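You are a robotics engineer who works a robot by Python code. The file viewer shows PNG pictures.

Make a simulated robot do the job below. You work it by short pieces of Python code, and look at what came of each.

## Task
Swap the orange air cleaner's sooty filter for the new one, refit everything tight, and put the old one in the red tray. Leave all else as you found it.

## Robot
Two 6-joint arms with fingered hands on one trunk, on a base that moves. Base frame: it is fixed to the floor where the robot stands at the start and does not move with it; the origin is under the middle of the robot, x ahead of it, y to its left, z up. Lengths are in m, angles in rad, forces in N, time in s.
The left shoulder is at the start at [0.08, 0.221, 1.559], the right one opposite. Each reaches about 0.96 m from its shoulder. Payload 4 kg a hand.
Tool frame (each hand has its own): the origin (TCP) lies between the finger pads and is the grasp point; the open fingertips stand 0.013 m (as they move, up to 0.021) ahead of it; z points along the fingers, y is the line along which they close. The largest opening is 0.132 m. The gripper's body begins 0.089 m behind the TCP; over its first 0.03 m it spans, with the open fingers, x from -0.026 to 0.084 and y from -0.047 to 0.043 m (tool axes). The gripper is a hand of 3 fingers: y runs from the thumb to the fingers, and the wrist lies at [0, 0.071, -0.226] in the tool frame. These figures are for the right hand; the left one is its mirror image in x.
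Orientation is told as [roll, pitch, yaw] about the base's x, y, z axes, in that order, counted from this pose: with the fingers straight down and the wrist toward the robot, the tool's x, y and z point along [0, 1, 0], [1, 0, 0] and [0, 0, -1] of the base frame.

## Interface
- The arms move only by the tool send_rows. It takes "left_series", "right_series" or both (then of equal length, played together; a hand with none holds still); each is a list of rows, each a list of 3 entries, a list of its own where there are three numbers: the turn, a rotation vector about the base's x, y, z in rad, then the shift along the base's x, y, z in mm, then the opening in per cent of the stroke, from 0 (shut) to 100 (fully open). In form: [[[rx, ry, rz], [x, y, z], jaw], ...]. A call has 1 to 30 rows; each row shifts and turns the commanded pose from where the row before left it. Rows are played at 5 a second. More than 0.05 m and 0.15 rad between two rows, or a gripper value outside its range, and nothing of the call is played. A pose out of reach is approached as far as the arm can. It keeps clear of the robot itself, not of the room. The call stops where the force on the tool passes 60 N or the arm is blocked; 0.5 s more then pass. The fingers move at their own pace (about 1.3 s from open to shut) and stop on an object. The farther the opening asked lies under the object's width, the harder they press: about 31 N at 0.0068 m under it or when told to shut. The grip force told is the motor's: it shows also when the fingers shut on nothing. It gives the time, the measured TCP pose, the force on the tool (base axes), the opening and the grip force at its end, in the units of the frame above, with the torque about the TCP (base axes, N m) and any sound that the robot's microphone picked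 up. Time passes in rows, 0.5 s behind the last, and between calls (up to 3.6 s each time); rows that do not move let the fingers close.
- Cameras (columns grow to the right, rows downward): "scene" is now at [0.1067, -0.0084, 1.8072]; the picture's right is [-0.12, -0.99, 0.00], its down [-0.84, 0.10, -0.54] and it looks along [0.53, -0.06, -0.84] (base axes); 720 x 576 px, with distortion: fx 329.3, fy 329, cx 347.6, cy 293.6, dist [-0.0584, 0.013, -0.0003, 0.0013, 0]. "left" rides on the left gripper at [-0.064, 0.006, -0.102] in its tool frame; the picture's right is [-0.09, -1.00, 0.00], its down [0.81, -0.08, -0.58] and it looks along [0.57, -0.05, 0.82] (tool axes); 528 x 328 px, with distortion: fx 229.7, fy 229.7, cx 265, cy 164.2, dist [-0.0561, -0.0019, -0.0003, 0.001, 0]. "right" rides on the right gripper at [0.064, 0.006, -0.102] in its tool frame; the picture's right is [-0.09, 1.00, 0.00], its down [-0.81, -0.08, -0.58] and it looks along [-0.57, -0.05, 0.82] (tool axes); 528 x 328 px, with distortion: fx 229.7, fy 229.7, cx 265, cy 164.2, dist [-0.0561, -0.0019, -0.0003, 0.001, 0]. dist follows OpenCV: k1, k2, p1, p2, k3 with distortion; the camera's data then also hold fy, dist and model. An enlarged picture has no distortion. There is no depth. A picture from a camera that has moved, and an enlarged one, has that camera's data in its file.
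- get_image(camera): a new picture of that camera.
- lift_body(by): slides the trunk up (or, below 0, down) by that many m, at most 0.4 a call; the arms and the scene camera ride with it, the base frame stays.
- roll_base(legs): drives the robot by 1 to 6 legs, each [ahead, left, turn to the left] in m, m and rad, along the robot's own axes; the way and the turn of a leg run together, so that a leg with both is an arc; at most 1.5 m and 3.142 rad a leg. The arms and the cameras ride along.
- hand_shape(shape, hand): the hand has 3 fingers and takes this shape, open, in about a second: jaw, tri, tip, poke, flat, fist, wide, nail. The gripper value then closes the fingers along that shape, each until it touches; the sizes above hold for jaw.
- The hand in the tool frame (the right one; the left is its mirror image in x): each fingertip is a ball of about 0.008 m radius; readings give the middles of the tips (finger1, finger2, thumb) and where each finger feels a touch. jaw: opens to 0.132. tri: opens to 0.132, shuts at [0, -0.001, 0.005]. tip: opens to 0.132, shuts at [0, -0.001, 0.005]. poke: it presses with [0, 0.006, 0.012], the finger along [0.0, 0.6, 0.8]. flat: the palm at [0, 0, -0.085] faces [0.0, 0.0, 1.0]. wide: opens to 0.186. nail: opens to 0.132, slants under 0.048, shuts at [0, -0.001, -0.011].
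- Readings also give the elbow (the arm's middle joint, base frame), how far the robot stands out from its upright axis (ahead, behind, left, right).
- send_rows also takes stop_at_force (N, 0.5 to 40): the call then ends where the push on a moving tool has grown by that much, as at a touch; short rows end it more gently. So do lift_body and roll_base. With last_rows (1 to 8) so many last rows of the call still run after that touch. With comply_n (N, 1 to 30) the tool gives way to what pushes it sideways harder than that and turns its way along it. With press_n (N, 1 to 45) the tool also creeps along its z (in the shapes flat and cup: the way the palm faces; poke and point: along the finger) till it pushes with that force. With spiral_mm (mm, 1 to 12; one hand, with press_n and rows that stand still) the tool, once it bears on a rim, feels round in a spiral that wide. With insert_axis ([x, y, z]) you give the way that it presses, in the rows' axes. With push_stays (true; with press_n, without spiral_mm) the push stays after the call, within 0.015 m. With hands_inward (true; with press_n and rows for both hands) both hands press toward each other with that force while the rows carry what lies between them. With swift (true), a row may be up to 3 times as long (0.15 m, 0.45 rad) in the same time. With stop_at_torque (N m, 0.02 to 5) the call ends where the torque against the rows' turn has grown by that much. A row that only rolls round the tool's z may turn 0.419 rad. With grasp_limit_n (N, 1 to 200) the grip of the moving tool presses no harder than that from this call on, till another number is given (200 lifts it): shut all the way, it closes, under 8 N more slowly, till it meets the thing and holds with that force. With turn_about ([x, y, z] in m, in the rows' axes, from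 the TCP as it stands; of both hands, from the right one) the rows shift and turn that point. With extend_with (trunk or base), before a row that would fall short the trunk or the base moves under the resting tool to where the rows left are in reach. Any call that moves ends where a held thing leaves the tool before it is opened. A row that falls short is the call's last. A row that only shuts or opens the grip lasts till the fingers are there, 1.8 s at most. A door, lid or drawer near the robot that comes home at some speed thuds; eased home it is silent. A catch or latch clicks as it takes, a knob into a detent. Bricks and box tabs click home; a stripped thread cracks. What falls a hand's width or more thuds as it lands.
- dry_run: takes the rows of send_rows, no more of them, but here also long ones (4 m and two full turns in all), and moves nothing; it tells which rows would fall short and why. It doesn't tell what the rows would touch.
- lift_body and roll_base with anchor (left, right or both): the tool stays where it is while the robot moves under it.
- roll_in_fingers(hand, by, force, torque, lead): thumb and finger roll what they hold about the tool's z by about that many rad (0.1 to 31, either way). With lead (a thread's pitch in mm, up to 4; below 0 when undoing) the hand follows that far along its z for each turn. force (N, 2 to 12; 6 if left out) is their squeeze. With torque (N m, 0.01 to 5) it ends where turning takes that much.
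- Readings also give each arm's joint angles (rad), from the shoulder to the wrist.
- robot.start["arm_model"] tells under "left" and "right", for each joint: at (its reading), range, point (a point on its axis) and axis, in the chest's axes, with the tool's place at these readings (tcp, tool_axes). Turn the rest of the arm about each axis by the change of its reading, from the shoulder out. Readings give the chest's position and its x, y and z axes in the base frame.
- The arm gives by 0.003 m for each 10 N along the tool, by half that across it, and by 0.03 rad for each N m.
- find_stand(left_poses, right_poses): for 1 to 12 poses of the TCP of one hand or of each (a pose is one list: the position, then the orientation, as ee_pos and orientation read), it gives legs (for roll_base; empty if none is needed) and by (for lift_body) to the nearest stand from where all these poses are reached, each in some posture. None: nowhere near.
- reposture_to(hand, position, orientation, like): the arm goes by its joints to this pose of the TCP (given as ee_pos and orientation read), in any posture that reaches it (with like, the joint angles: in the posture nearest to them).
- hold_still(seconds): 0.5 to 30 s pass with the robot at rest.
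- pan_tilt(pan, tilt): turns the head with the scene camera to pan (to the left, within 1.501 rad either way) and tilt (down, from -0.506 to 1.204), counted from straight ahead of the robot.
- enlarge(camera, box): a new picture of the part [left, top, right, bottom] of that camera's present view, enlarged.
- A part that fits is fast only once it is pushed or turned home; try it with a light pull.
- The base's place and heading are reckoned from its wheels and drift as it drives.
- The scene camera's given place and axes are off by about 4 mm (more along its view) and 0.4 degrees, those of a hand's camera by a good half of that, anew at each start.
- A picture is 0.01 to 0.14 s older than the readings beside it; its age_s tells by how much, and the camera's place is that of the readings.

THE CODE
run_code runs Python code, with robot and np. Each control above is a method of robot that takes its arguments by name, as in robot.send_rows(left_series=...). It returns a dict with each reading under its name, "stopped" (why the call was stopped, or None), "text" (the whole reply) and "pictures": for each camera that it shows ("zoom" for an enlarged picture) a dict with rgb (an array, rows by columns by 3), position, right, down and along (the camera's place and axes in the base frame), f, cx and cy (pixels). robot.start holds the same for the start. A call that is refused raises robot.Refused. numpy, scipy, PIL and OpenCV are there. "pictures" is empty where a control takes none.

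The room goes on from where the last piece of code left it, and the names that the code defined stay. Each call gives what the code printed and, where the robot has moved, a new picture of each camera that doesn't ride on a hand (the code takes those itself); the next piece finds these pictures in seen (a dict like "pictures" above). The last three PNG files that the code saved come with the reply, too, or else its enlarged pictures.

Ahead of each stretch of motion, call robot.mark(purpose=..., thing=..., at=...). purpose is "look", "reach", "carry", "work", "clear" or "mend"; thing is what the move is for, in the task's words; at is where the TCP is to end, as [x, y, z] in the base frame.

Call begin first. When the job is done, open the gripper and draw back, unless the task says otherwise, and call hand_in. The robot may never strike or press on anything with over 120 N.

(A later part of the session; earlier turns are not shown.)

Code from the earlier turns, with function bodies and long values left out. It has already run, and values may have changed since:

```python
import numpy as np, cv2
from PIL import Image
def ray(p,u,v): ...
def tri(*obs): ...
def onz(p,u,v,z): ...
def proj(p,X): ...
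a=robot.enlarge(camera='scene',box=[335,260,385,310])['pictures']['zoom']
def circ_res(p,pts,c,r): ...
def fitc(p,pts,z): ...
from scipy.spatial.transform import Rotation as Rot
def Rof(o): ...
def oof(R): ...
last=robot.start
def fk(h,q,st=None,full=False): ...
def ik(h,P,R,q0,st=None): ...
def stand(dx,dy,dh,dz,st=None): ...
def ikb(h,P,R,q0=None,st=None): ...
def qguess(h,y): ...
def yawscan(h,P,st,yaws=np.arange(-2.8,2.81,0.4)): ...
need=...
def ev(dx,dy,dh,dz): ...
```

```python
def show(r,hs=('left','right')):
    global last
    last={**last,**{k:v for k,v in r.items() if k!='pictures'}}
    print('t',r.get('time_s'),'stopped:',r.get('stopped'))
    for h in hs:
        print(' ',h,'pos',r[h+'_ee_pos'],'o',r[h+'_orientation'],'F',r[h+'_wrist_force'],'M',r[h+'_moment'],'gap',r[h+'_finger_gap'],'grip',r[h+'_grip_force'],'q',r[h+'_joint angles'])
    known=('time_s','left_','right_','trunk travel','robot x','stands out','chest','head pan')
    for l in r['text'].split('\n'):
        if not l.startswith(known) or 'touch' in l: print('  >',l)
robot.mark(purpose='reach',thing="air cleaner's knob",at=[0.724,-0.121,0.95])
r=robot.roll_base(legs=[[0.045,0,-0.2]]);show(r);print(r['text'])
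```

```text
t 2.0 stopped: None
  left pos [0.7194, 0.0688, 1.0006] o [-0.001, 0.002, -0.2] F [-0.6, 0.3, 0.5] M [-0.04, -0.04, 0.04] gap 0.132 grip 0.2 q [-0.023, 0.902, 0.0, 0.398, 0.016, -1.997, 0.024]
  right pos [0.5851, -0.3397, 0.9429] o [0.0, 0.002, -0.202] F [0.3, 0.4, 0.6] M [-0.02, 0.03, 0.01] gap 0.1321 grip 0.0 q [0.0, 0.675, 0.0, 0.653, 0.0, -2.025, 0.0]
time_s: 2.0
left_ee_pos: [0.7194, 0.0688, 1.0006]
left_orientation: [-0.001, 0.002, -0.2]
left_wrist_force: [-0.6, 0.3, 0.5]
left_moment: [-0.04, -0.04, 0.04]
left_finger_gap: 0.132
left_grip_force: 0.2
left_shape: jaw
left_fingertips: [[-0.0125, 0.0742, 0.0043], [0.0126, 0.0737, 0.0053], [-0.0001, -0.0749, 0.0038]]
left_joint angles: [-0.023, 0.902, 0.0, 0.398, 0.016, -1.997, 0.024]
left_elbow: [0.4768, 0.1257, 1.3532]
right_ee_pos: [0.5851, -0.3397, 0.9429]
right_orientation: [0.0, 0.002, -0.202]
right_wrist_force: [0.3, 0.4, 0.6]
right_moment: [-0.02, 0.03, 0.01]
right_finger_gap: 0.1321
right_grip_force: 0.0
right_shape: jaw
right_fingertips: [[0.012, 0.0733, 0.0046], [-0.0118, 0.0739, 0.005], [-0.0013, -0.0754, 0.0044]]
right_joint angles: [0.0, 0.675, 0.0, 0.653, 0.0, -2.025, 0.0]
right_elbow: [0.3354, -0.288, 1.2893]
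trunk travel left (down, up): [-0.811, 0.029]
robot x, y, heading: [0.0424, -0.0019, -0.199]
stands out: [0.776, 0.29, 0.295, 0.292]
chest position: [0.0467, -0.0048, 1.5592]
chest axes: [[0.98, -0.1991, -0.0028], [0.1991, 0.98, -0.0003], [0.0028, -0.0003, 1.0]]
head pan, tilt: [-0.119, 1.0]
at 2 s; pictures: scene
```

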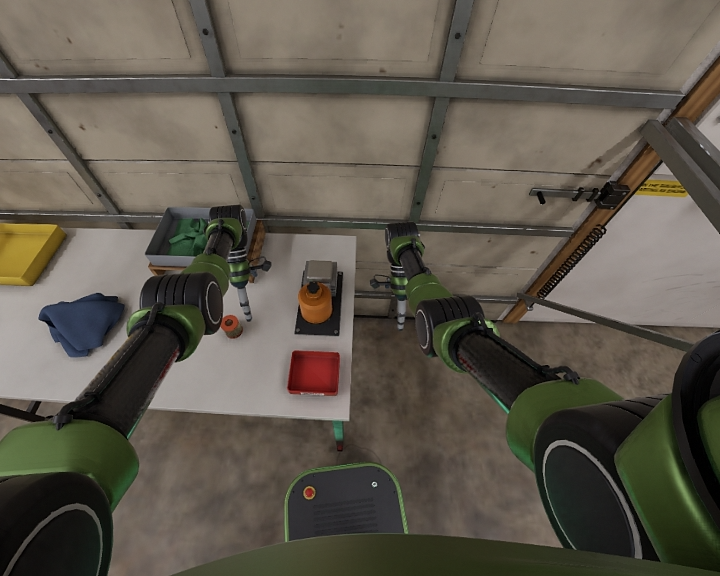

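```python
from scipy.interpolate import PchipInterpolator
from scipy.spatial.transform import Slerp
jaw={'left':100.,'right':100.}
def cur(h): return np.array(last[h+'_ee_pos'],float),np.array(last[h+'_orientation'],float)
def path(h,wps,n=None,vmax=0.04,wmax=0.14,start=None,ease=True):
    """wps: list of (pos, orientation or yaw, jaw, [time share]); smooth path from the present pose"""
    p0,o0=start if start is not None else cur(h)
    K=[np.r_[p0,o0,jaw[h]]]
    for w in wps:
        o=w[1] if w[1] is not None else K[-1][3:6]
        if np.isscalar(o): o=[0,0,o]
        K.append(np.r_[w[0],o,w[2] if len(w)>2 and w[2] is not None else K[-1][6]])
    K=np.array(K,float)
    d=np.maximum(np.maximum(np.linalg.norm(np.diff(K[:,:3],axis=0),axis=1)/vmax,np.linalg.norm(np.diff(K[:,3:6],axis=0),axis=1)/wmax),0.5)
    T=np.r_[0,np.cumsum(d)];f=PchipInterpolator(T/T[-1],K)
    nn=n or int(np.ceil(T[-1]))
    while True:
        u=np.linspace(0,1,nn+1)
        if ease and nn>3:
            w=np.ones(nn);w[0]=0.6;w[-1]=0.45;w[-2]=0.85;u=np.r_[0,np.cumsum(w)]/w.sum()
        Q=f(u);rows=[]
        for i in range(nn):
            rv=Rot.from_matrix(Rof(Q[i+1,3:6])@Rof(Q[i,3:6]).T).as_rotvec()
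            rows.append([rv.tolist(),((Q[i+1,:3]-Q[i,:3])*1000).tolist(),float(np.clip(Q[i+1,6],0,100))])
        if max(np.linalg.norm(x[0]) for x in rows)<0.149 and max(np.linalg.norm(x[1]) for x in rows)<49.5: return rows
        nn+=1
def still(h,n=1,j=None): return [[[0,0,0],[0,0,0],jaw[h] if j is None else j] for _ in range(n)]
def pad(L,R):
    if L and R:
        while len(L)<len(R): L=L+[[[0,0,0],[0,0,0],L[-1][2]]]
        while len(R)<len(L): R=R+[[[0,0,0],[0,0,0],R[-1][2]]]
    kw={}
    if L: kw['left_series']=L
    if R: kw['right_series']=R
    return kw
def dry(L=None,R=None):
    r=robot.dry_run(**pad(L,R));print('DRY',len(L or R),r['text']);return r
def send(L=None,R=None,**k):
    r=robot.send_rows(**pad(L,R),**k)
    if L: jaw['left']=L[-1][2]
    if R: jaw['right']=R[-1][2]
    show(r,[h for h,x in (('left',L),('right',R)) if x]);return r
S1=robot.enlarge(camera='scene',box=[290,268,345,323])['pictures']['zoom']
Rr=path('right',[([0.61,-0.32,0.975],-1.1,100),([0.67,-0.23,1.075],-1.7,100),([0.724,-0.121,1.12],-2.1,100)],n=17)
Ll=path('left',[([0.725,0.11,1.01],0.7,100),([0.71,0.16,1.12],1.9,100)],n=17)
d=dry(Ll,Rr)
```

```text
DRY 17 every row is in reach
left fingertips at the last pose, as now bent (base frame): [[0.695, 0.234, 1.116], [0.673, 0.226, 1.116], [0.732, 0.089, 1.117]]
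right fingertips at the last pose, as now bent (base frame): [[0.697, -0.191, 1.116], [0.676, -0.179, 1.116], [0.761, -0.056, 1.117]]
at 2 s; pictures: scene, 015_zoom.png
```

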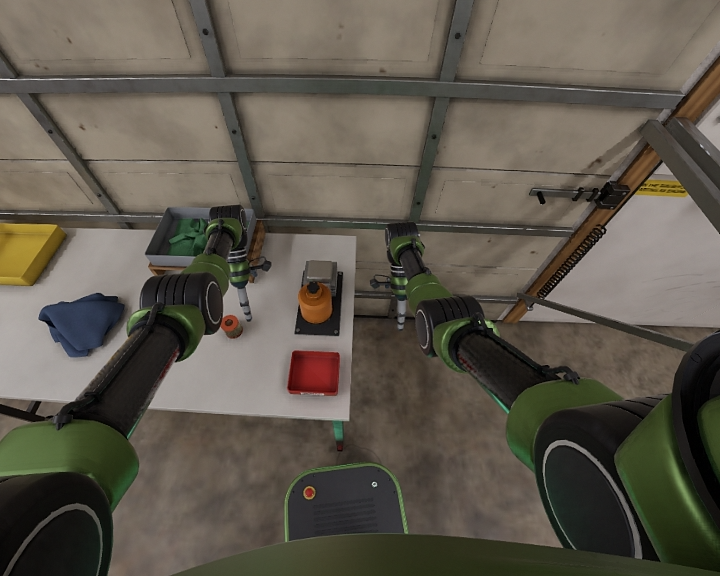

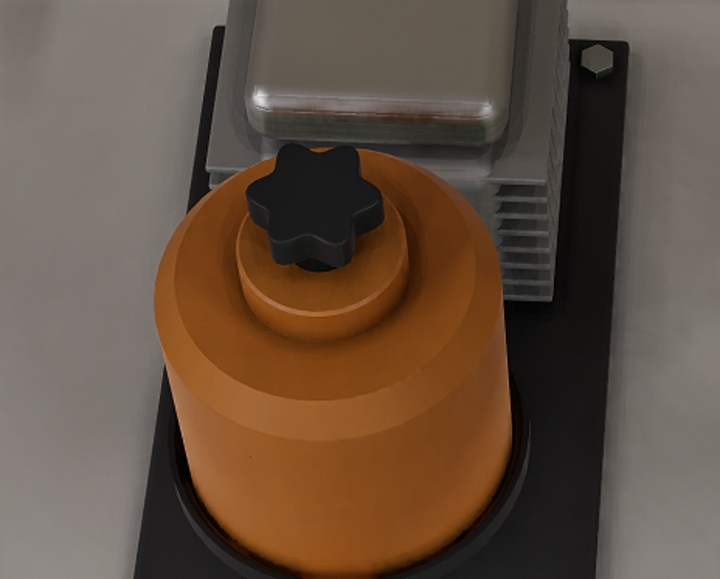

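```python
robot.mark(purpose='reach',thing="air cleaner's knob",at=[0.724,-0.121,1.0])
r=send(Ll,Rr)
def pic(cam,name=None,sc=2):
    p=robot.get_image(camera=cam)['pictures'][cam]
    if name: Image.fromarray(p['rgb']).resize((p['rgb'].shape[1]*sc,p['rgb'].shape[0]*sc),Image.LANCZOS).save(name+'.png')
    return p
def zoom(cam,box,name=None):
    p=robot.enlarge(camera=cam,box=[int(round(x)) for x in box])['pictures']['zoom']
    if name: Image.fromarray(p['rgb']).save(name+'.png')
    return p
def zoomat(cam,X,half,name=None):
    p=pic(cam);u,v=proj(p,X)[0];H,W=p['rgb'].shape[:2]
    hw=half*W/H
    l=np.clip(u-hw,0,W-2*hw);t=np.clip(v-half,0,H-2*half)
    return zoom(cam,[l,t,l+2*hw,t+2*half],name)
R1=pic('right','R1');L1=pic('left')
R1z=zoomat('right',[0.724,-0.121,0.93],60,'R1z')
```

```text
t 6.7 stopped: None
  left pos [0.707, 0.1598, 1.1223] o [0.003, 0.0, 1.898] F [-0.1, 0.1, -0.6] M [0.01, 0.02, 0.02] gap 0.132 grip 0.1 q [0.262, 0.433, 0.0, 1.59, 0.684, -1.754, 2.061]
  right pos [0.7241, -0.1179, 1.1201] o [0.002, -0.003, -2.098] F [0.4, -0.6, 0.1] M [-0.02, 0.01, 0.0] gap 0.1321 grip 0.0 q [-0.297, 0.696, 0.0, 1.14, 0.555, -1.408, 2.22]
  > left joints allow a turn about the tool's z of: [0.349, -1.047]
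  > right joints allow a turn about the tool's z of: [0.698, -1.047]
at 7 s; pictures: scene, R1.png, R1z.png
```

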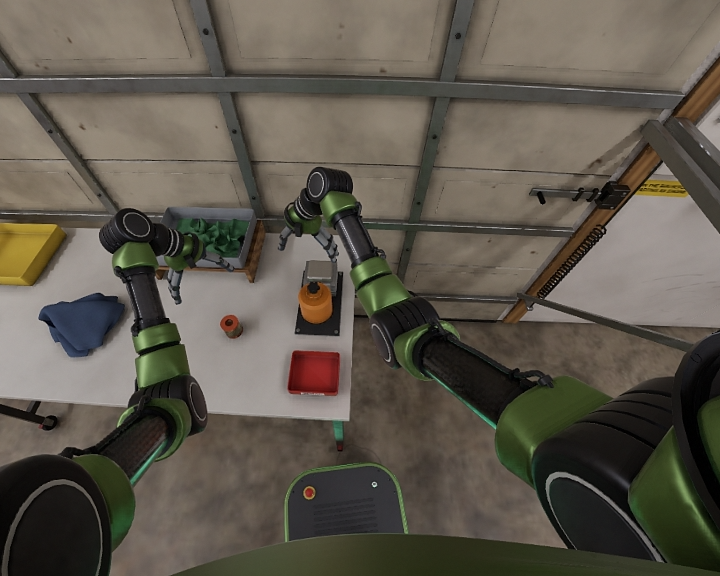

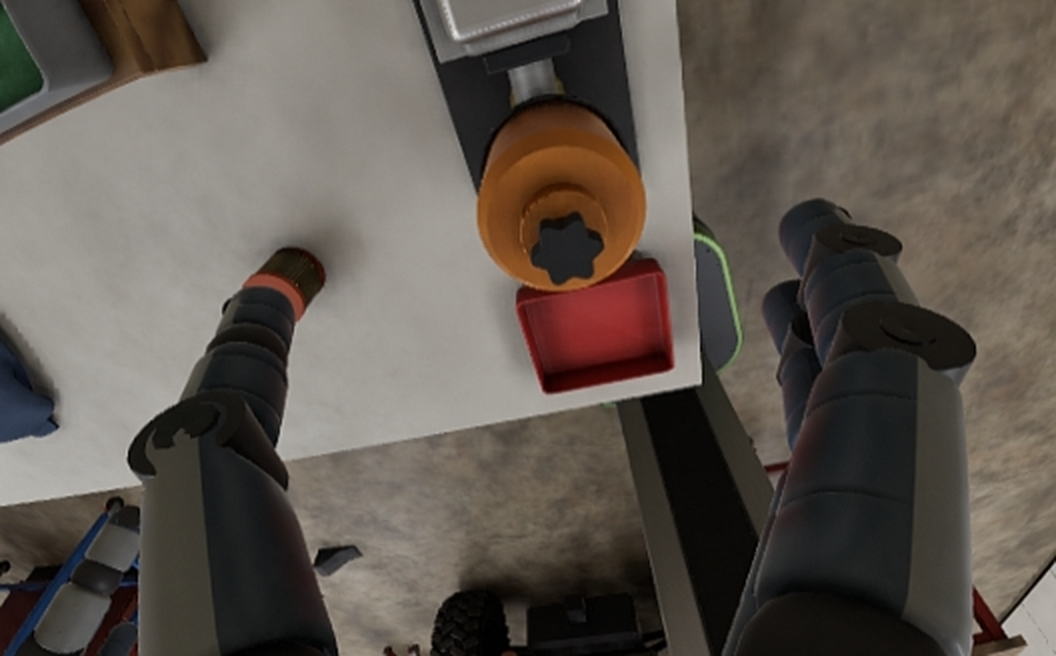

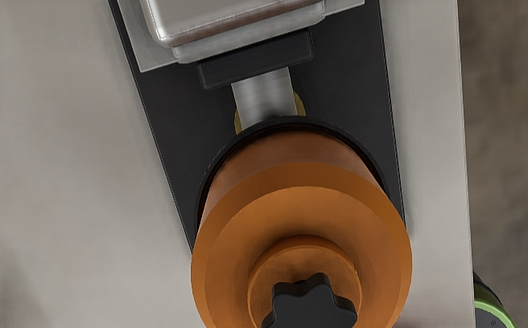

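```python
print(proj(R1,[[0.724,-0.121,0.93],[0.724,-0.121,0.95]]),R1['position'])
print(tri((R1,283.5,125),(S1,315,194)))
print(tri((R1,283.5,125),(a,332,147)))
R1z=zoom('right',[220,80,350,160],'R1z')
print({k:v for k,v in R1z.items() if k!='rgb'})
S1b=zoom('scene',[290,268,345,323],'S1b')
```

```text
[[266.3645  66.7246]
 [266.5249  70.5704]] [ 0.7759 -0.1543  1.2234]
(array([ 0.6821, -0.1087,  1.0088]), [0.0028518429026986604, 0.00285184290269878])
(array([ 0.6818, -0.1095,  1.0085]), [0.0020307432120432105, 0.0020307432120432716])
{'position': array([ 0.7759, -0.1543,  1.2234]), 'right': array([-0.5793, -0.8151,  0.0045]), 'down': array([-0.6657,  0.4763,  0.5744]), 'along': array([-0.4703,  0.3298, -0.8186]), 'f': 920.5, 'cx': 182.4, 'cy': 343.9, 'age_s': 0.019}
at 7 s; pictures: R1z.png, S1b.png
```

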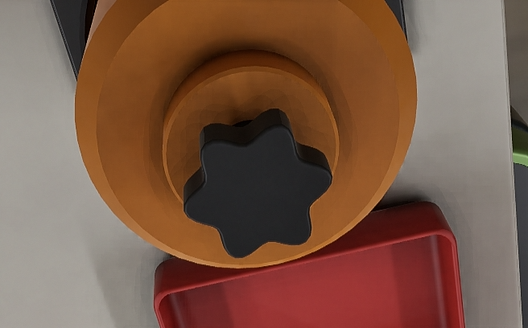

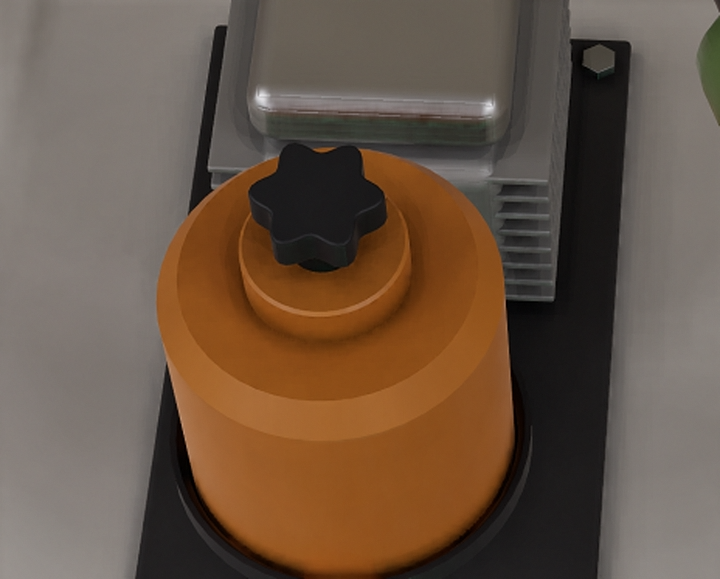

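```python
kn=[(212,139),(279,127),(331,177),(304,239),(235,257),(184,205)]
bo=[(163,150),(175,105),(210,73),(250,65),(300,80),(330,115),(339,155),(170,185)]
co=[(75,110),(85,160),(120,215),(170,252),(245,268),(320,250),(385,190),(412,130),(416,90)]
ci=[(96,120),(110,70),(150,18),(355,22),(390,70),(399,120),(385,175),(115,190)]
for n,pts,zs in (('knob',kn,(1.0,1.01)),('boss',bo,(0.975,0.985)),('out',co,(0.95,0.96)),('in',ci,(0.96,0.97))):
    for z in zs: print(n,z,fitc(R1z,pts,z))
C=np.array([0.682,-0.110])
need=[('right',[*C,0.95],-2.1),('right',[*C,1.0],-1.7),('right',[*C,1.0],-2.6),('right',[*C,1.08],-2.1),('right',[0.66,0.03,0.82],-2.2),('right',[0.64,-0.30,1.05],-2.1),
('left',[0.733,0.167,0.84],1.9),('left',[*C,0.92],1.9),('left',[*C,1.11],1.9),('left',[0.497,-0.045,0.85],1.9),('left',[0.497,-0.045,1.0],1.9),('left',[0.60,0.16,0.89],1.9),('left',[0.62,0.1,1.05],1.9)]
for dz in (0,-0.03,-0.06,-0.09,-0.12): print(dz,ev(0,0,0,dz).round(2))
print(last['chest position'],last['trunk travel left (down, up)'])
```

```text
knob 1.0 (array([ 0.6758, -0.1085,  0.0196]), np.float64(0.00038988757953142134))
knob 1.01 (array([ 0.6802, -0.1106,  0.0187]), np.float64(0.00037243513452157526))
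boss 0.975 (array([ 0.677 , -0.109 ,  0.0252]), np.float64(0.0006727653927355373))
boss 0.985 (array([ 0.6809, -0.1108,  0.0242]), np.float64(0.000645681444328982))
out 0.95 (array([ 0.6762, -0.109 ,  0.0523]), np.float64(0.0006998241880402795))
out 0.96 (array([ 0.6798, -0.1107,  0.0504]), np.float64(0.0006742271080424495))
in 0.96 (array([ 0.6757, -0.1085,  0.0451]), np.float64(0.0006870633236371188))
in 0.97 (array([ 0.6795, -0.1103,  0.0433]), np.float64(0.000660978914754827))
0 [ 0.56  0.6   0.32  0.63 -0.49  0.45 -0.13  0.57  0.59  0.84  0.6   0.68
  0.41]
-0.03 [ 0.7   0.55  0.29  0.56 -0.31  0.39  0.2   0.72  0.52  0.78  0.56  0.61
  0.34]
-0.06 [ 0.8   0.48  0.27  0.5  -0.13  0.33  0.48  0.78  0.46  0.73  0.52  0.54
  0.28]
-0.09 [0.72 0.42 0.25 0.44 0.15 0.27 0.65 0.73 0.4  0.68 0.48 0.48 0.21]
-0.12 [0.65 0.36 0.23 0.38 0.44 0.21 0.65 0.69 0.34 0.64 0.41 0.41 0.15]
[0.0487, -0.0031, 1.5589] [-0.811, 0.029]
at 7 s; pictures: none, as the robot has not moved
```

```python
robot.mark(purpose='reach',thing="air cleaner's knob",at=[0.680,-0.111,1.01])
r=robot.lift_body(by=-0.09);show(r)
r=robot.hand_shape(shape='tip',hand='right');show(r,['right']);print(r['right_fingertips'])
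R2=pic('right','R2')
R2z=zoomat('right',[0.68,-0.111,1.0],80,'R2z')
```

```text
t 8.3 stopped: None
  left pos [0.7072, 0.16, 1.0338] o [0.003, 0.0, 1.896] F [-0.8, -0.3, 0.7] M [-0.02, 0.01, 0.03] gap 0.132 grip 0.1 q [0.262, 0.436, 0.0, 1.592, 0.684, -1.756, 2.063]
  right pos [0.7252, -0.1188, 1.0301] o [0.002, -0.003, -2.096] F [-0.3, -0.1, -0.6] M [0.04, -0.02, 0.03] gap 0.1321 grip 0.1 q [-0.295, 0.698, 0.0, 1.141, 0.555, -1.412, 2.22]
t 9.2 stopped: None
  right pos [0.7225, -0.1192, 1.031] o [0.002, -0.003, -2.098] F [-0.1, 0.4, 0.6] M [-0.01, 0.02, 0.03] gap 0.1321 grip 0.0 q [-0.295, 0.698, 0.0, 1.138, 0.555, -1.41, 2.218]
[[0.012, 0.0733, 0.0046], [-0.0118, 0.0739, 0.005], [-0.0013, -0.0754, 0.0044]]
at 9 s; pictures: scene, R2.png, R2z.png
```

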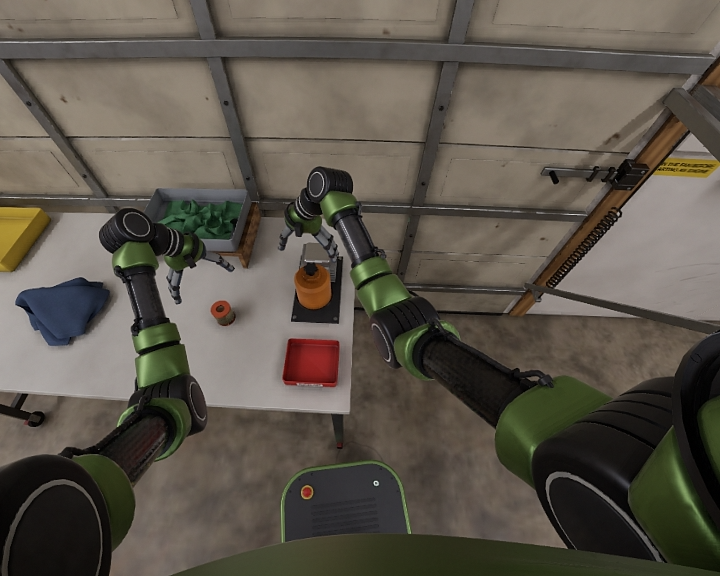

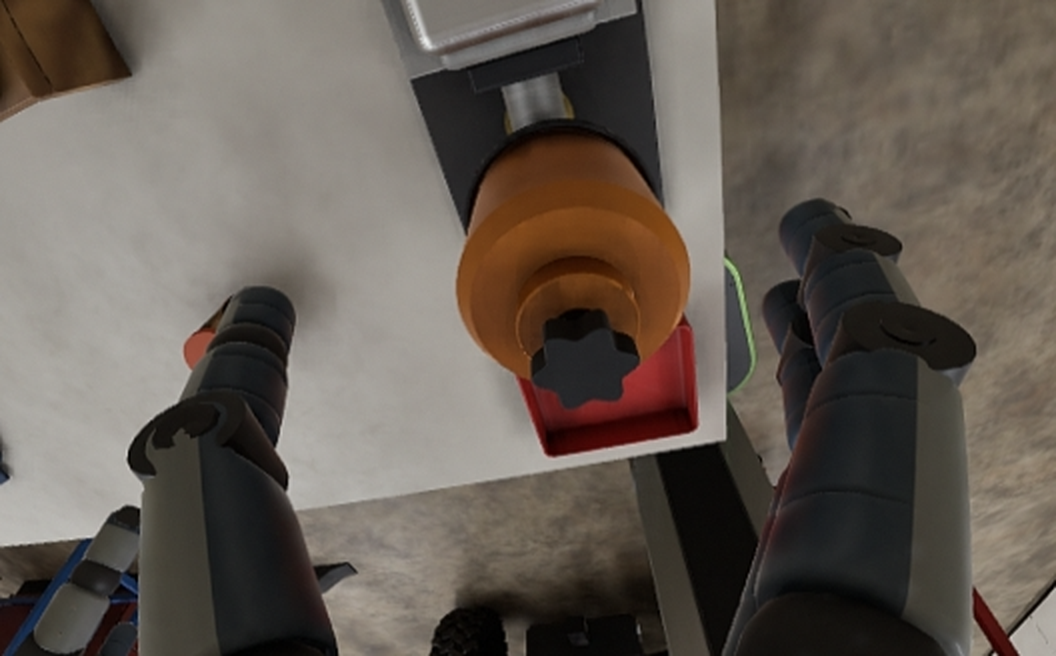

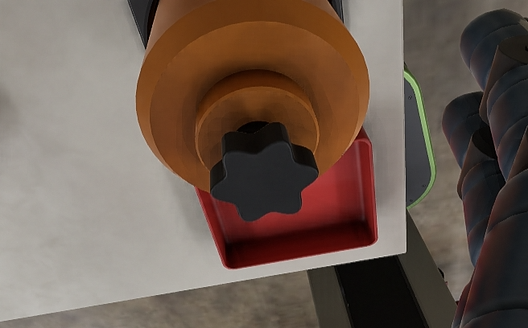

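```python
R2z=zoom('right',[240,140,345,205],'R2z')
print({k:v for k,v in R2z.items() if k!='rgb'})
print(last['chest position'],last['robot x, y, heading'])
S2=zoomat('scene',[0.68,-0.111,0.96],35,'S2')
```

```text
{'position': array([ 0.7753, -0.1545,  1.1328]), 'right': array([-0.5785, -0.8157,  0.0039]), 'down': array([-0.6667,  0.4755,  0.574 ]), 'along': array([-0.47  ,  0.3295, -0.8189]), 'f': 1146.6, 'cx': 125.1, 'cy': 122.3, 'age_s': 0.031}
[0.0474, -0.0041, 1.4692] [0.0424, -0.0018, -0.199]
at 9 s; pictures: R2z.png, S2.png
```

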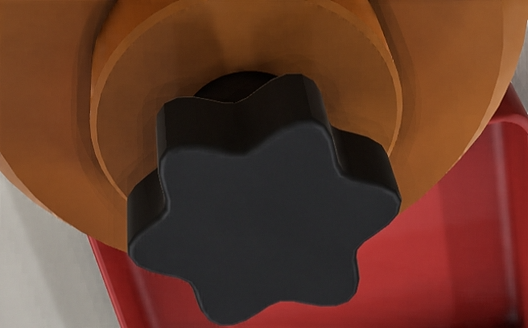

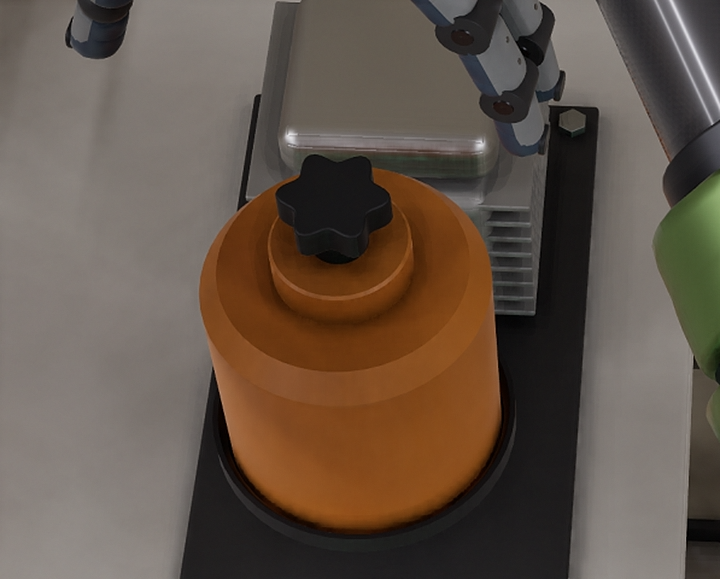

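```python
kn2=[(176,148),(316,122),(401,203),(349,301),(220,325),(129,252)]
for z in (1.005,1.01,1.015): print(z,fitc(R2z,kn2,z),fitc(R1z,kn,z))
P=np.array([tri((R2z,*u),(R1z,*v))[0] for u,v in zip(kn2,kn)]);print(P,P.mean(0))
Pk=np.array([onz(R2z,*u,1.01) for u in kn2]);ck=Pk.mean(0);print(ck,np.arctan2(Pk[:,1]-ck[1],Pk[:,0]-ck[0]))
# lobe height: top edge (316,122) vs lower edge (300,74)
for dz in (0.008,0.01,0.012,0.014): print(dz,proj(R2z,Pk[1]-[0,0,dz]),proj(R2z,Pk[0]-[0,0,dz]))
print(tri((R2z,265,225),(S2,335,195)))
```

```text
1.005 (array([ 0.6745, -0.1084,  0.02  ]), np.float64(0.00011407509339852323)) (array([ 0.678 , -0.1096,  0.0192]), np.float64(0.00038116135703994414))
1.01 (array([ 0.6785, -0.1102,  0.0192]), np.float64(0.00010961206105523924)) (array([ 0.6802, -0.1106,  0.0187]), np.float64(0.00037243513452157526))
1.015 (array([ 0.6824, -0.112 ,  0.0184]), np.float64(0.00010514902871315915)) (array([ 0.6825, -0.1116,  0.0183]), np.float64(0.0003637089120119251))
[[ 0.7016 -0.1109  1.0167]
 [ 0.6938 -0.126   1.0147]
 [ 0.6755 -0.129   1.0145]
 [ 0.6652 -0.1151  1.016 ]
 [ 0.6703 -0.0973  1.0143]
 [ 0.6912 -0.0959  1.0169]] [ 0.6829 -0.1124  1.0155]
[ 0.6786 -0.1105  1.01  ] [ 0.1212 -0.9056 -1.9441 -2.9936  2.2447  1.1734]
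0.008 [[307.7048  88.3787]] [[173.5985 113.7931]]
0.01 [[305.7584  80.4117]] [[173.0481 105.6829]]
0.012 [[303.8518  72.608 ]] [[172.5089  97.7364]]
0.014 [[301.984   64.9625]] [[171.9805  89.9487]]
(array([ 0.6809, -0.109 ,  1.0116]), [0.0023958899300370352, 0.0023958899300369685])
at 9 s; pictures: none, as the robot has not moved
```

```python
robot.mark(purpose='reach',thing="air cleaner's knob",at=[0.680,-0.111,1.010])
Rr=path('right',[([0.686,-0.112,1.028],-2.38,65),([0.680,-0.111,1.010],-2.48,45)],n=7)
r=send(R=Rr);print(r['right_fingertips'])
R3=pic('right','R3')
S3=zoomat('scene',[0.68,-0.111,1.0],30,'S3')
```

```text
t 11.1 stopped: None
  right pos [0.6817, -0.1112, 1.0092] o [-0.005, 0.002, -2.48] F [0.3, 0.0, 0.0] M [-0.02, -0.03, 0.0] gap 0.0612 grip 0.1 q [-0.349, 0.51, 0.0, 1.398, 0.339, -1.29, 2.641]
  > right joints allow a turn about the tool's z of: [0.349, -1.571]
[[0.0123, 0.0387, 0.0047], [-0.0125, 0.0391, 0.0047], [-0.0004, -0.0399, 0.0037]]
at 11 s; pictures: scene, R3.png, S3.png
```

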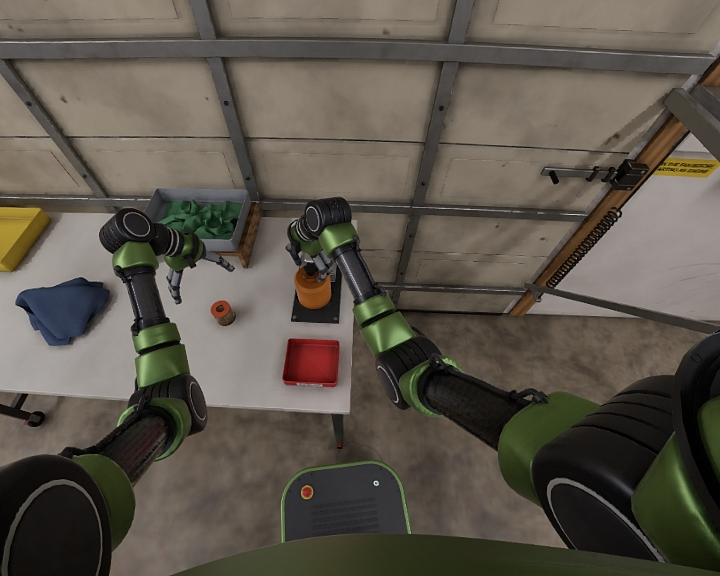

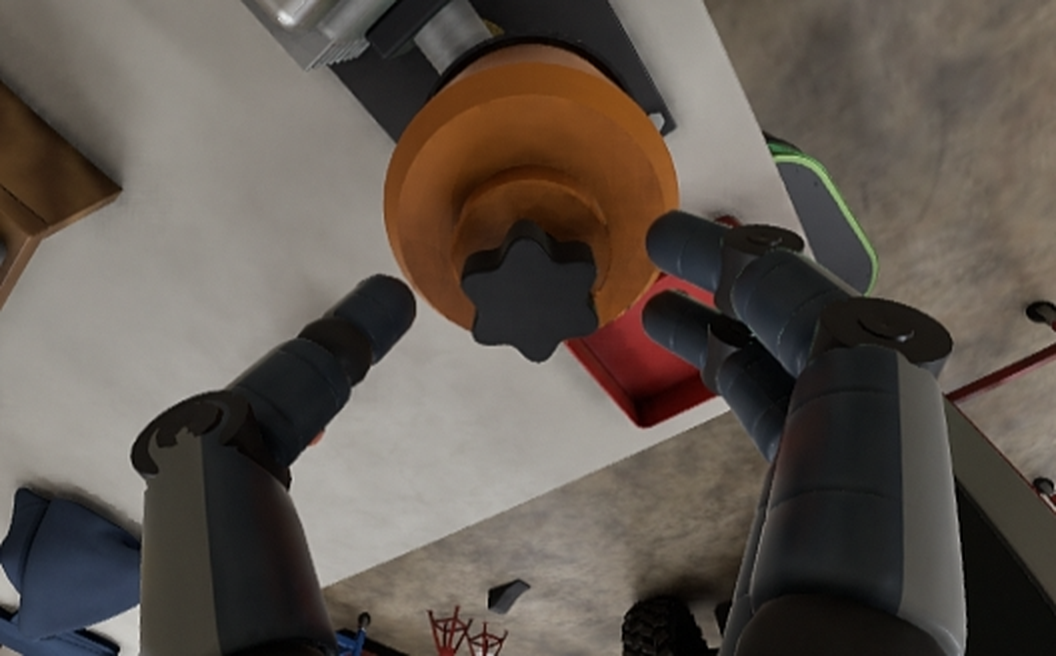

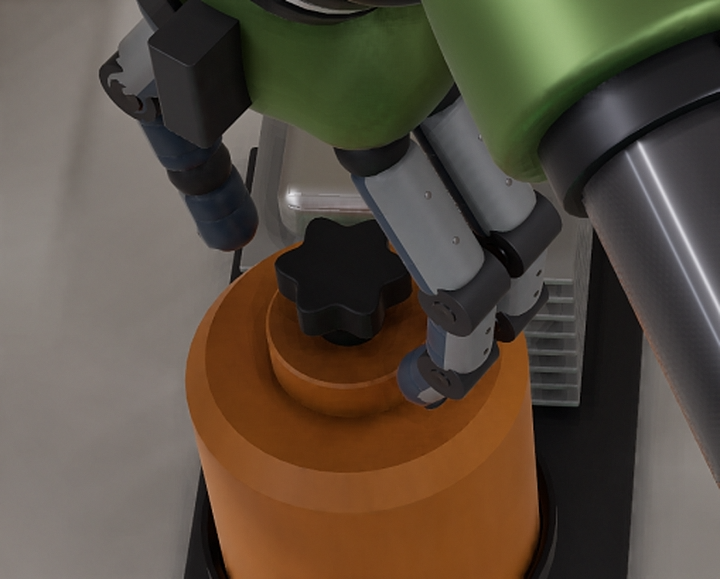

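```python
def tool2base(h,x,st=None):
    st=st or last
    return np.array(st[h+'_ee_pos'])+np.atleast_2d(x)@Rof(st[h+'_orientation']).T
def base2tool(h,X,st=None):
    st=st or last
    return (np.atleast_2d(X)-np.array(st[h+'_ee_pos']))@Rof(st[h+'_orientation'])
def overlay(p,name,circles=(),points=(),sc=2):
    im=cv2.resize(np.ascontiguousarray(p['rgb']),None,fx=sc,fy=sc,interpolation=cv2.INTER_CUBIC)
    t=np.linspace(0,2*np.pi,90)
    f=lambda uv:((uv+0.5)*sc-0.5)
    for c,rad in circles:
        uv=f(proj(p,np.array(c)+np.c_[rad*np.cos(t),rad*np.sin(t),0*t]))
        for q in uv: cv2.circle(im,(int(round(q[0])),int(round(q[1]))),1,(0,255,0),-1)
    for X,rad in points:
        q=f(proj(p,X)[0]);d=(np.array(X)-p['position'])@p['along']
        cv2.circle(im,(int(round(q[0])),int(round(q[1]))),max(2,int(rad*p['f']/d*sc)),(255,255,0),1)
    Image.fromarray(im).save(name+'.png')
R3z=zoom('right',[170,90,370,214])
tips=tool2base('right',last['right_fingertips'])
overlay(R3z,'R3z',[([0.680,-0.111,1.012],0.019)],[(t,0.008) for t in tips])
overlay(S3,'S3o',[([0.680,-0.111,1.012],0.019)],[(t,0.008) for t in tips],sc=1)
for z in (1.008,1.012,1.016): 
    X=onz(R3,266,150.5,z);print(X,base2tool('right',X))
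print(tri((R3,266,150.5),(R2z,265,225),(R1z,257.5,190.5)))
```

```text
[ 0.6799 -0.1101  1.008 ] [[-0.002   0.0008  0.0012]]
[ 0.6812 -0.1122  1.012 ] [[ 0.0005  0.001  -0.0028]]
[ 0.6826 -0.1143  1.016 ] [[ 0.0029  0.0012 -0.0068]]
(array([ 0.6814, -0.1119,  1.0122]), [0.00037735564113899466, 0.00042978802993517355, 0.000497178594006789])
at 11 s; pictures: R3z.png, S3o.png
```

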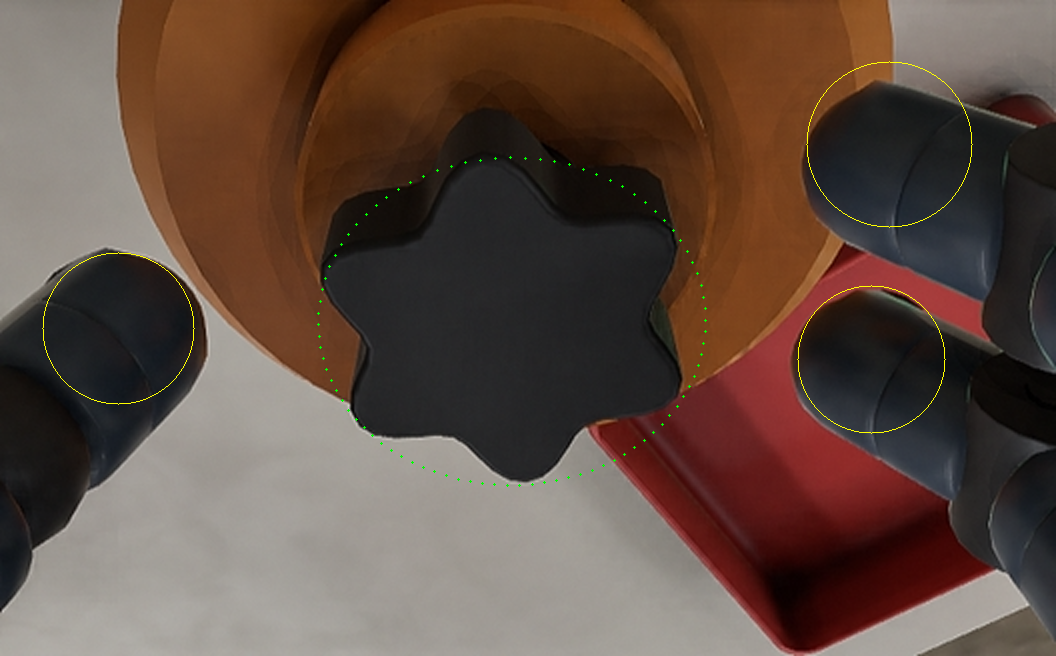

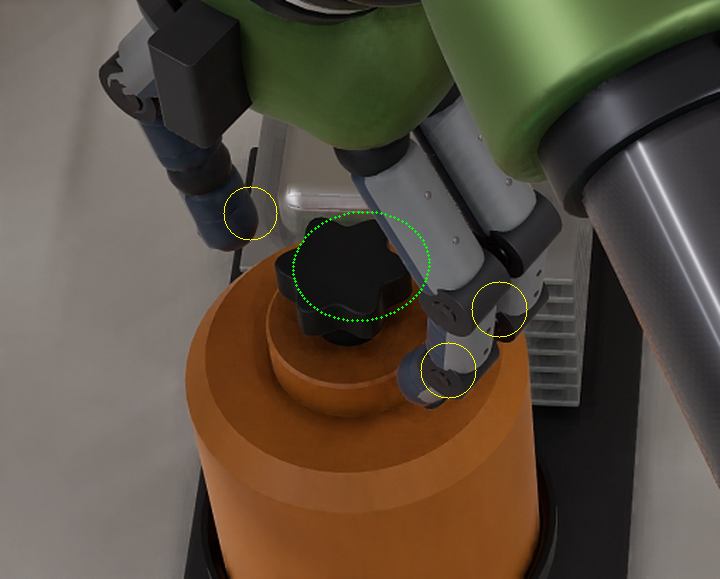

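```python
robot.mark(purpose='work',thing="air cleaner's knob",at=[0.681,-0.112,1.010])
r=send(R=still('right',1,0),grasp_limit_n=25);print(r['text'])
R4=pic('right','R4')
```

```text
t 13.3 stopped: None
  right pos [0.6813, -0.1113, 1.0088] o [-0.003, -0.002, -2.481] F [0.8, 1.5, 0.1] M [-0.06, 0.04, -0.01] gap 0.0284 grip 17.5 q [-0.349, 0.508, 0.0, 1.4, 0.337, -1.292, 2.641]
  > right_touch: [[0.0104, 0.0181, 0.0052], [-0.0074, 0.0174, 0.0051], [0.0006, -0.0159, 0.0045]]
  > right joints allow a turn about the tool's z of: [0.349, -1.571]
time_s: 13.3
left_ee_pos: [0.7083, 0.1606, 1.0324]
left_orientation: [0.005, 0.0, 1.898]
left_wrist_force: [0.3, 0.3, -0.6]
left_mean force: [0.07, -0.15, -0.09]
left_moment: [-0.02, 0.02, 0.01]
left_finger_gap: 0.132
left_grip_force: 0.0
left_shape: jaw
left_fingertips: [[-0.0125, 0.0742, 0.0043], [0.0126, 0.0737, 0.0053], [-0.0001, -0.0749, 0.0038]]
left_joint angles: [0.262, 0.435, 0.0, 1.588, 0.684, -1.754, 2.061]
left_elbow: [0.3573, 0.2078, 1.1439]
right_ee_pos: [0.6813, -0.1113, 1.0088]
right_orientation: [-0.003, -0.002, -2.481]
right_wrist_force: [0.8, 1.5, 0.1]
right_mean force: [0.03, 0.16, 0.13]
right_moment: [-0.06, 0.04, -0.01]
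right_finger_gap: 0.0284
right_grip_force: 17.5
right_shape: tip
right_fingertips: [[0.0117, 0.023, 0.005], [-0.0121, 0.0214, 0.005], [-0.0006, -0.0217, 0.0042]]
right_touch: [[0.0104, 0.0181, 0.0052], [-0.0074, 0.0174, 0.0051], [0.0006, -0.0159, 0.0045]]
right_joint angles: [-0.349, 0.508, 0.0, 1.4, 0.337, -1.292, 2.641]
right_elbow: [0.2897, -0.2058, 1.1594]
right joints allow a turn about the tool's z of: [0.349, -1.571]
trunk travel left (down, up): [-0.721, 0.119]
robot x, y, heading: [0.0424, -0.0018, -0.199]
stands out: [0.717, 0.29, 0.414, 0.311]
chest position: [0.0478, -0.004, 1.4692]
chest axes: [[0.98, -0.1991, -0.0035], [0.1991, 0.98, -0.001], [0.0037, 0.0002, 1.0]]
head pan, tilt: [-0.119, 1.0]
at 13 s; pictures: scene, R4.png
```

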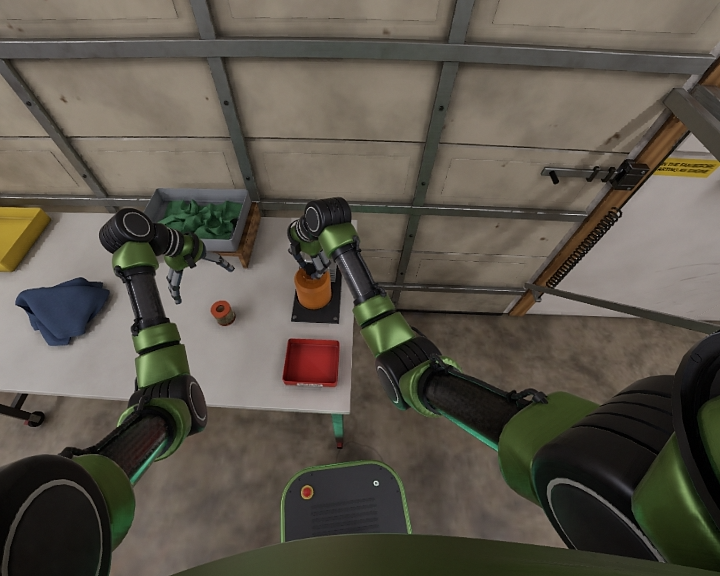

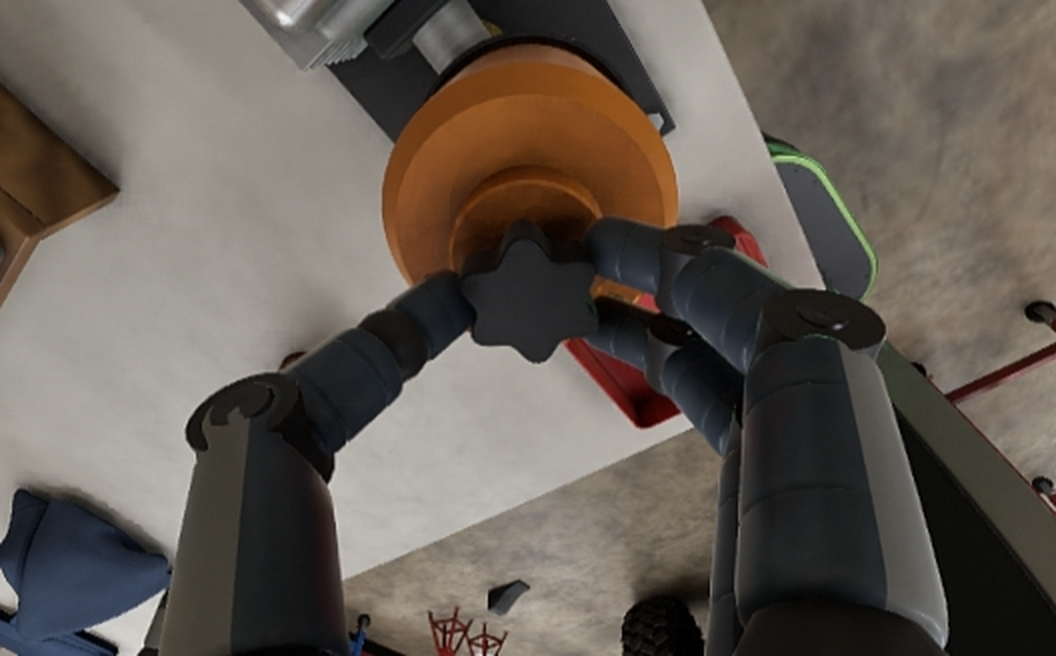

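```python
def turnrows(h,ang,n,dz=0.,j=None): return [[[0,0,ang/n],[0,0,dz/n],jaw[h] if j is None else j] for _ in range(n)]
for ang,n in ((0.12,2),(0.12,2),(0.2,2)):
    r=send(R=turnrows('right',ang,n),stop_at_torque=1.2);print(r['right_fingertips'])
R5=pic('right','R5')
```

```text
t 14.4 stopped: None
  right pos [0.6812, -0.1113, 1.0088] o [-0.001, 0.004, -2.359] F [-2.4, 0.3, -0.4] M [-0.07, 0.08, -0.03] gap 0.0283 grip 25.2 q [-0.337, 0.52, 0.0, 1.379, 0.414, -1.325, 2.513]
  > right_touch: [[0.0094, 0.0182, 0.004], [-0.0082, 0.0182, 0.0055], [0.0002, -0.0149, 0.0029]]
  > right joints allow a turn about the tool's z of: [0.349, -1.571]
[[0.0117, 0.023, 0.005], [-0.0121, 0.0214, 0.005], [-0.0005, -0.0216, 0.0033]]
t 15.5 stopped: None
  right pos [0.6818, -0.1119, 1.0096] o [-0.008, -0.001, -2.241] F [-3.1, 1.0, 0.9] M [-0.04, 0.05, -0.01] gap 0.0283 grip 22.4 q [-0.325, 0.539, 0.0, 1.347, 0.48, -1.374, 2.396]
  > right_touch: [[0.0106, 0.0182, 0.0045], [-0.0082, 0.0178, 0.0057], [-0.0001, -0.0155, 0.0029]]
  > right joints allow a turn about the tool's z of: [0.524, -1.396]
[[0.0117, 0.023, 0.005], [-0.0121, 0.0214, 0.005], [-0.0005, -0.0216, 0.0033]]
t 16.6 stopped: None
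  right pos [0.6814, -0.1119, 1.0094] o [-0.005, 0.0, -2.041] F [-3.3, 1.6, -0.7] M [-0.03, 0.03, -0.07] gap 0.0284 grip 25.2 q [-0.309, 0.569, 0.0, 1.297, 0.574, -1.456, 2.206]
  > right_touch: [[0.0098, 0.018, 0.0044], [-0.0083, 0.0182, 0.0057], [-0.0004, -0.0147, 0.003]]
  > right joints allow a turn about the tool's z of: [0.698, -1.222]
[[0.0117, 0.023, 0.005], [-0.0121, 0.0214, 0.005], [-0.0005, -0.0216, 0.0033]]
at 17 s; pictures: scene, R5.png
```

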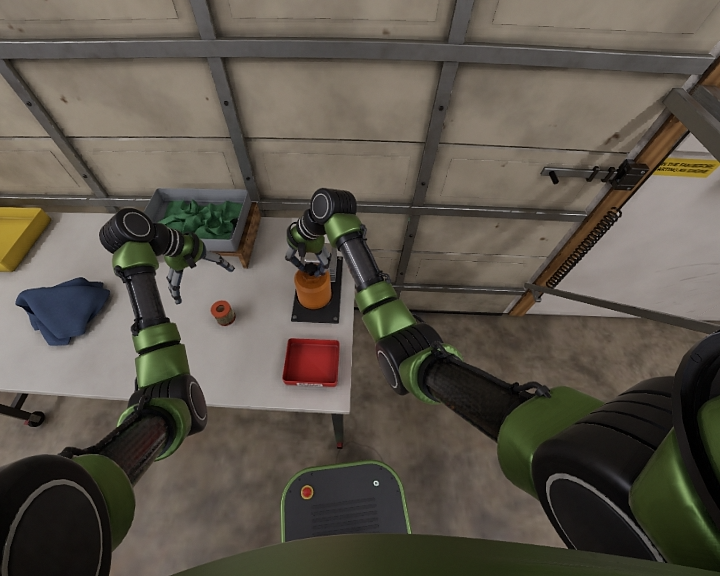

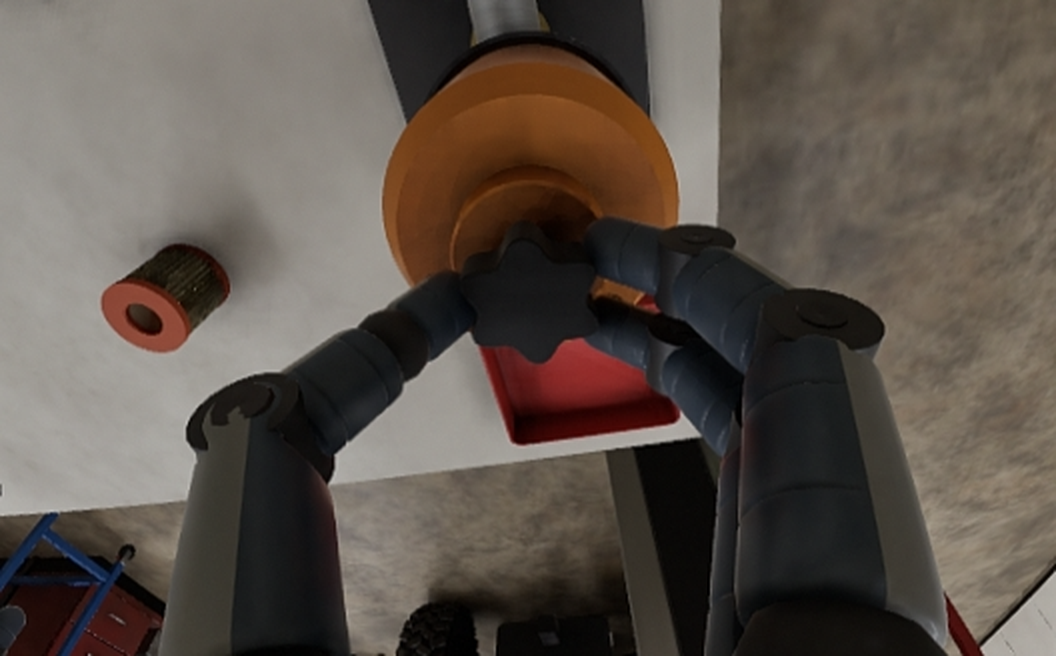

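```python
R5z=zoom('right',[200,90,330,190])
S5=zoomat('scene',[0.68,-0.111,1.0],24,'S5')
r=robot.roll_in_fingers(hand='right',by=-6.28,force=6,lead=-1.25);show(r,['right']);print(r['text'])
R6=pic('right','R6')
S6=zoomat('scene',[0.68,-0.111,1.0],24,'S6')
```

```text
t 82.4 stopped: None
  right pos [0.6821, -0.1117, 1.0096] o [-0.013, -0.003, -2.051] F [0.0, -0.2, 0.4] M [0.0, 0.02, -0.07] gap 0.0381 grip 0.1 q [-0.307, 0.576, 0.0, 1.292, 0.572, -1.461, 2.217]
  > fingers rolled: -6.283
  > strokes: 7
time_s: 82.4
left_ee_pos: [0.708, 0.1604, 1.0325]
left_orientation: [0.003, 0.0, 1.898]
left_wrist_force: [0.6, 0.0, -0.3]
left_mean force: [-0.01, -0.16, 0.19]
left_moment: [-0.03, -0.05, -0.02]
left_finger_gap: 0.132
left_grip_force: 0.1
left_shape: jaw
left_fingertips: [[-0.0125, 0.0742, 0.0043], [0.0126, 0.0737, 0.0053], [-0.0001, -0.0749, 0.0038]]
left_joint angles: [0.262, 0.435, 0.0, 1.588, 0.684, -1.754, 2.061]
left_elbow: [0.3573, 0.2078, 1.1439]
right_ee_pos: [0.6821, -0.1117, 1.0096]
right_orientation: [-0.013, -0.003, -2.051]
right_wrist_force: [0.0, -0.2, 0.4]
right_mean force: [-0.03, 0.21, -0.36]
right_moment: [0.0, 0.02, -0.07]
right_finger_gap: 0.0381
right_grip_force: 0.1
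right_shape: tip
right_fingertips: [[0.0119, 0.0264, 0.005], [-0.0117, 0.0268, 0.0066], [-0.0006, -0.0288, 0.0042]]
right_joint angles: [-0.307, 0.576, 0.0, 1.292, 0.572, -1.461, 2.217]
right_elbow: [0.3128, -0.2098, 1.1732]
trunk travel left (down, up): [-0.721, 0.119]
robot x, y, heading: [0.0424, -0.0018, -0.199]
stands out: [0.736, 0.29, 0.414, 0.31]
chest position: [0.0464, -0.0053, 1.4678]
chest axes: [[0.98, -0.1992, -0.0032], [0.1992, 0.98, -0.0008], [0.0033, 0.0002, 1.0]]
head pan, tilt: [-0.119, 1.0]
fingers rolled: -6.283
strokes: 7
at 82 s; pictures: scene, S5.png, R6.png, S6.png
```

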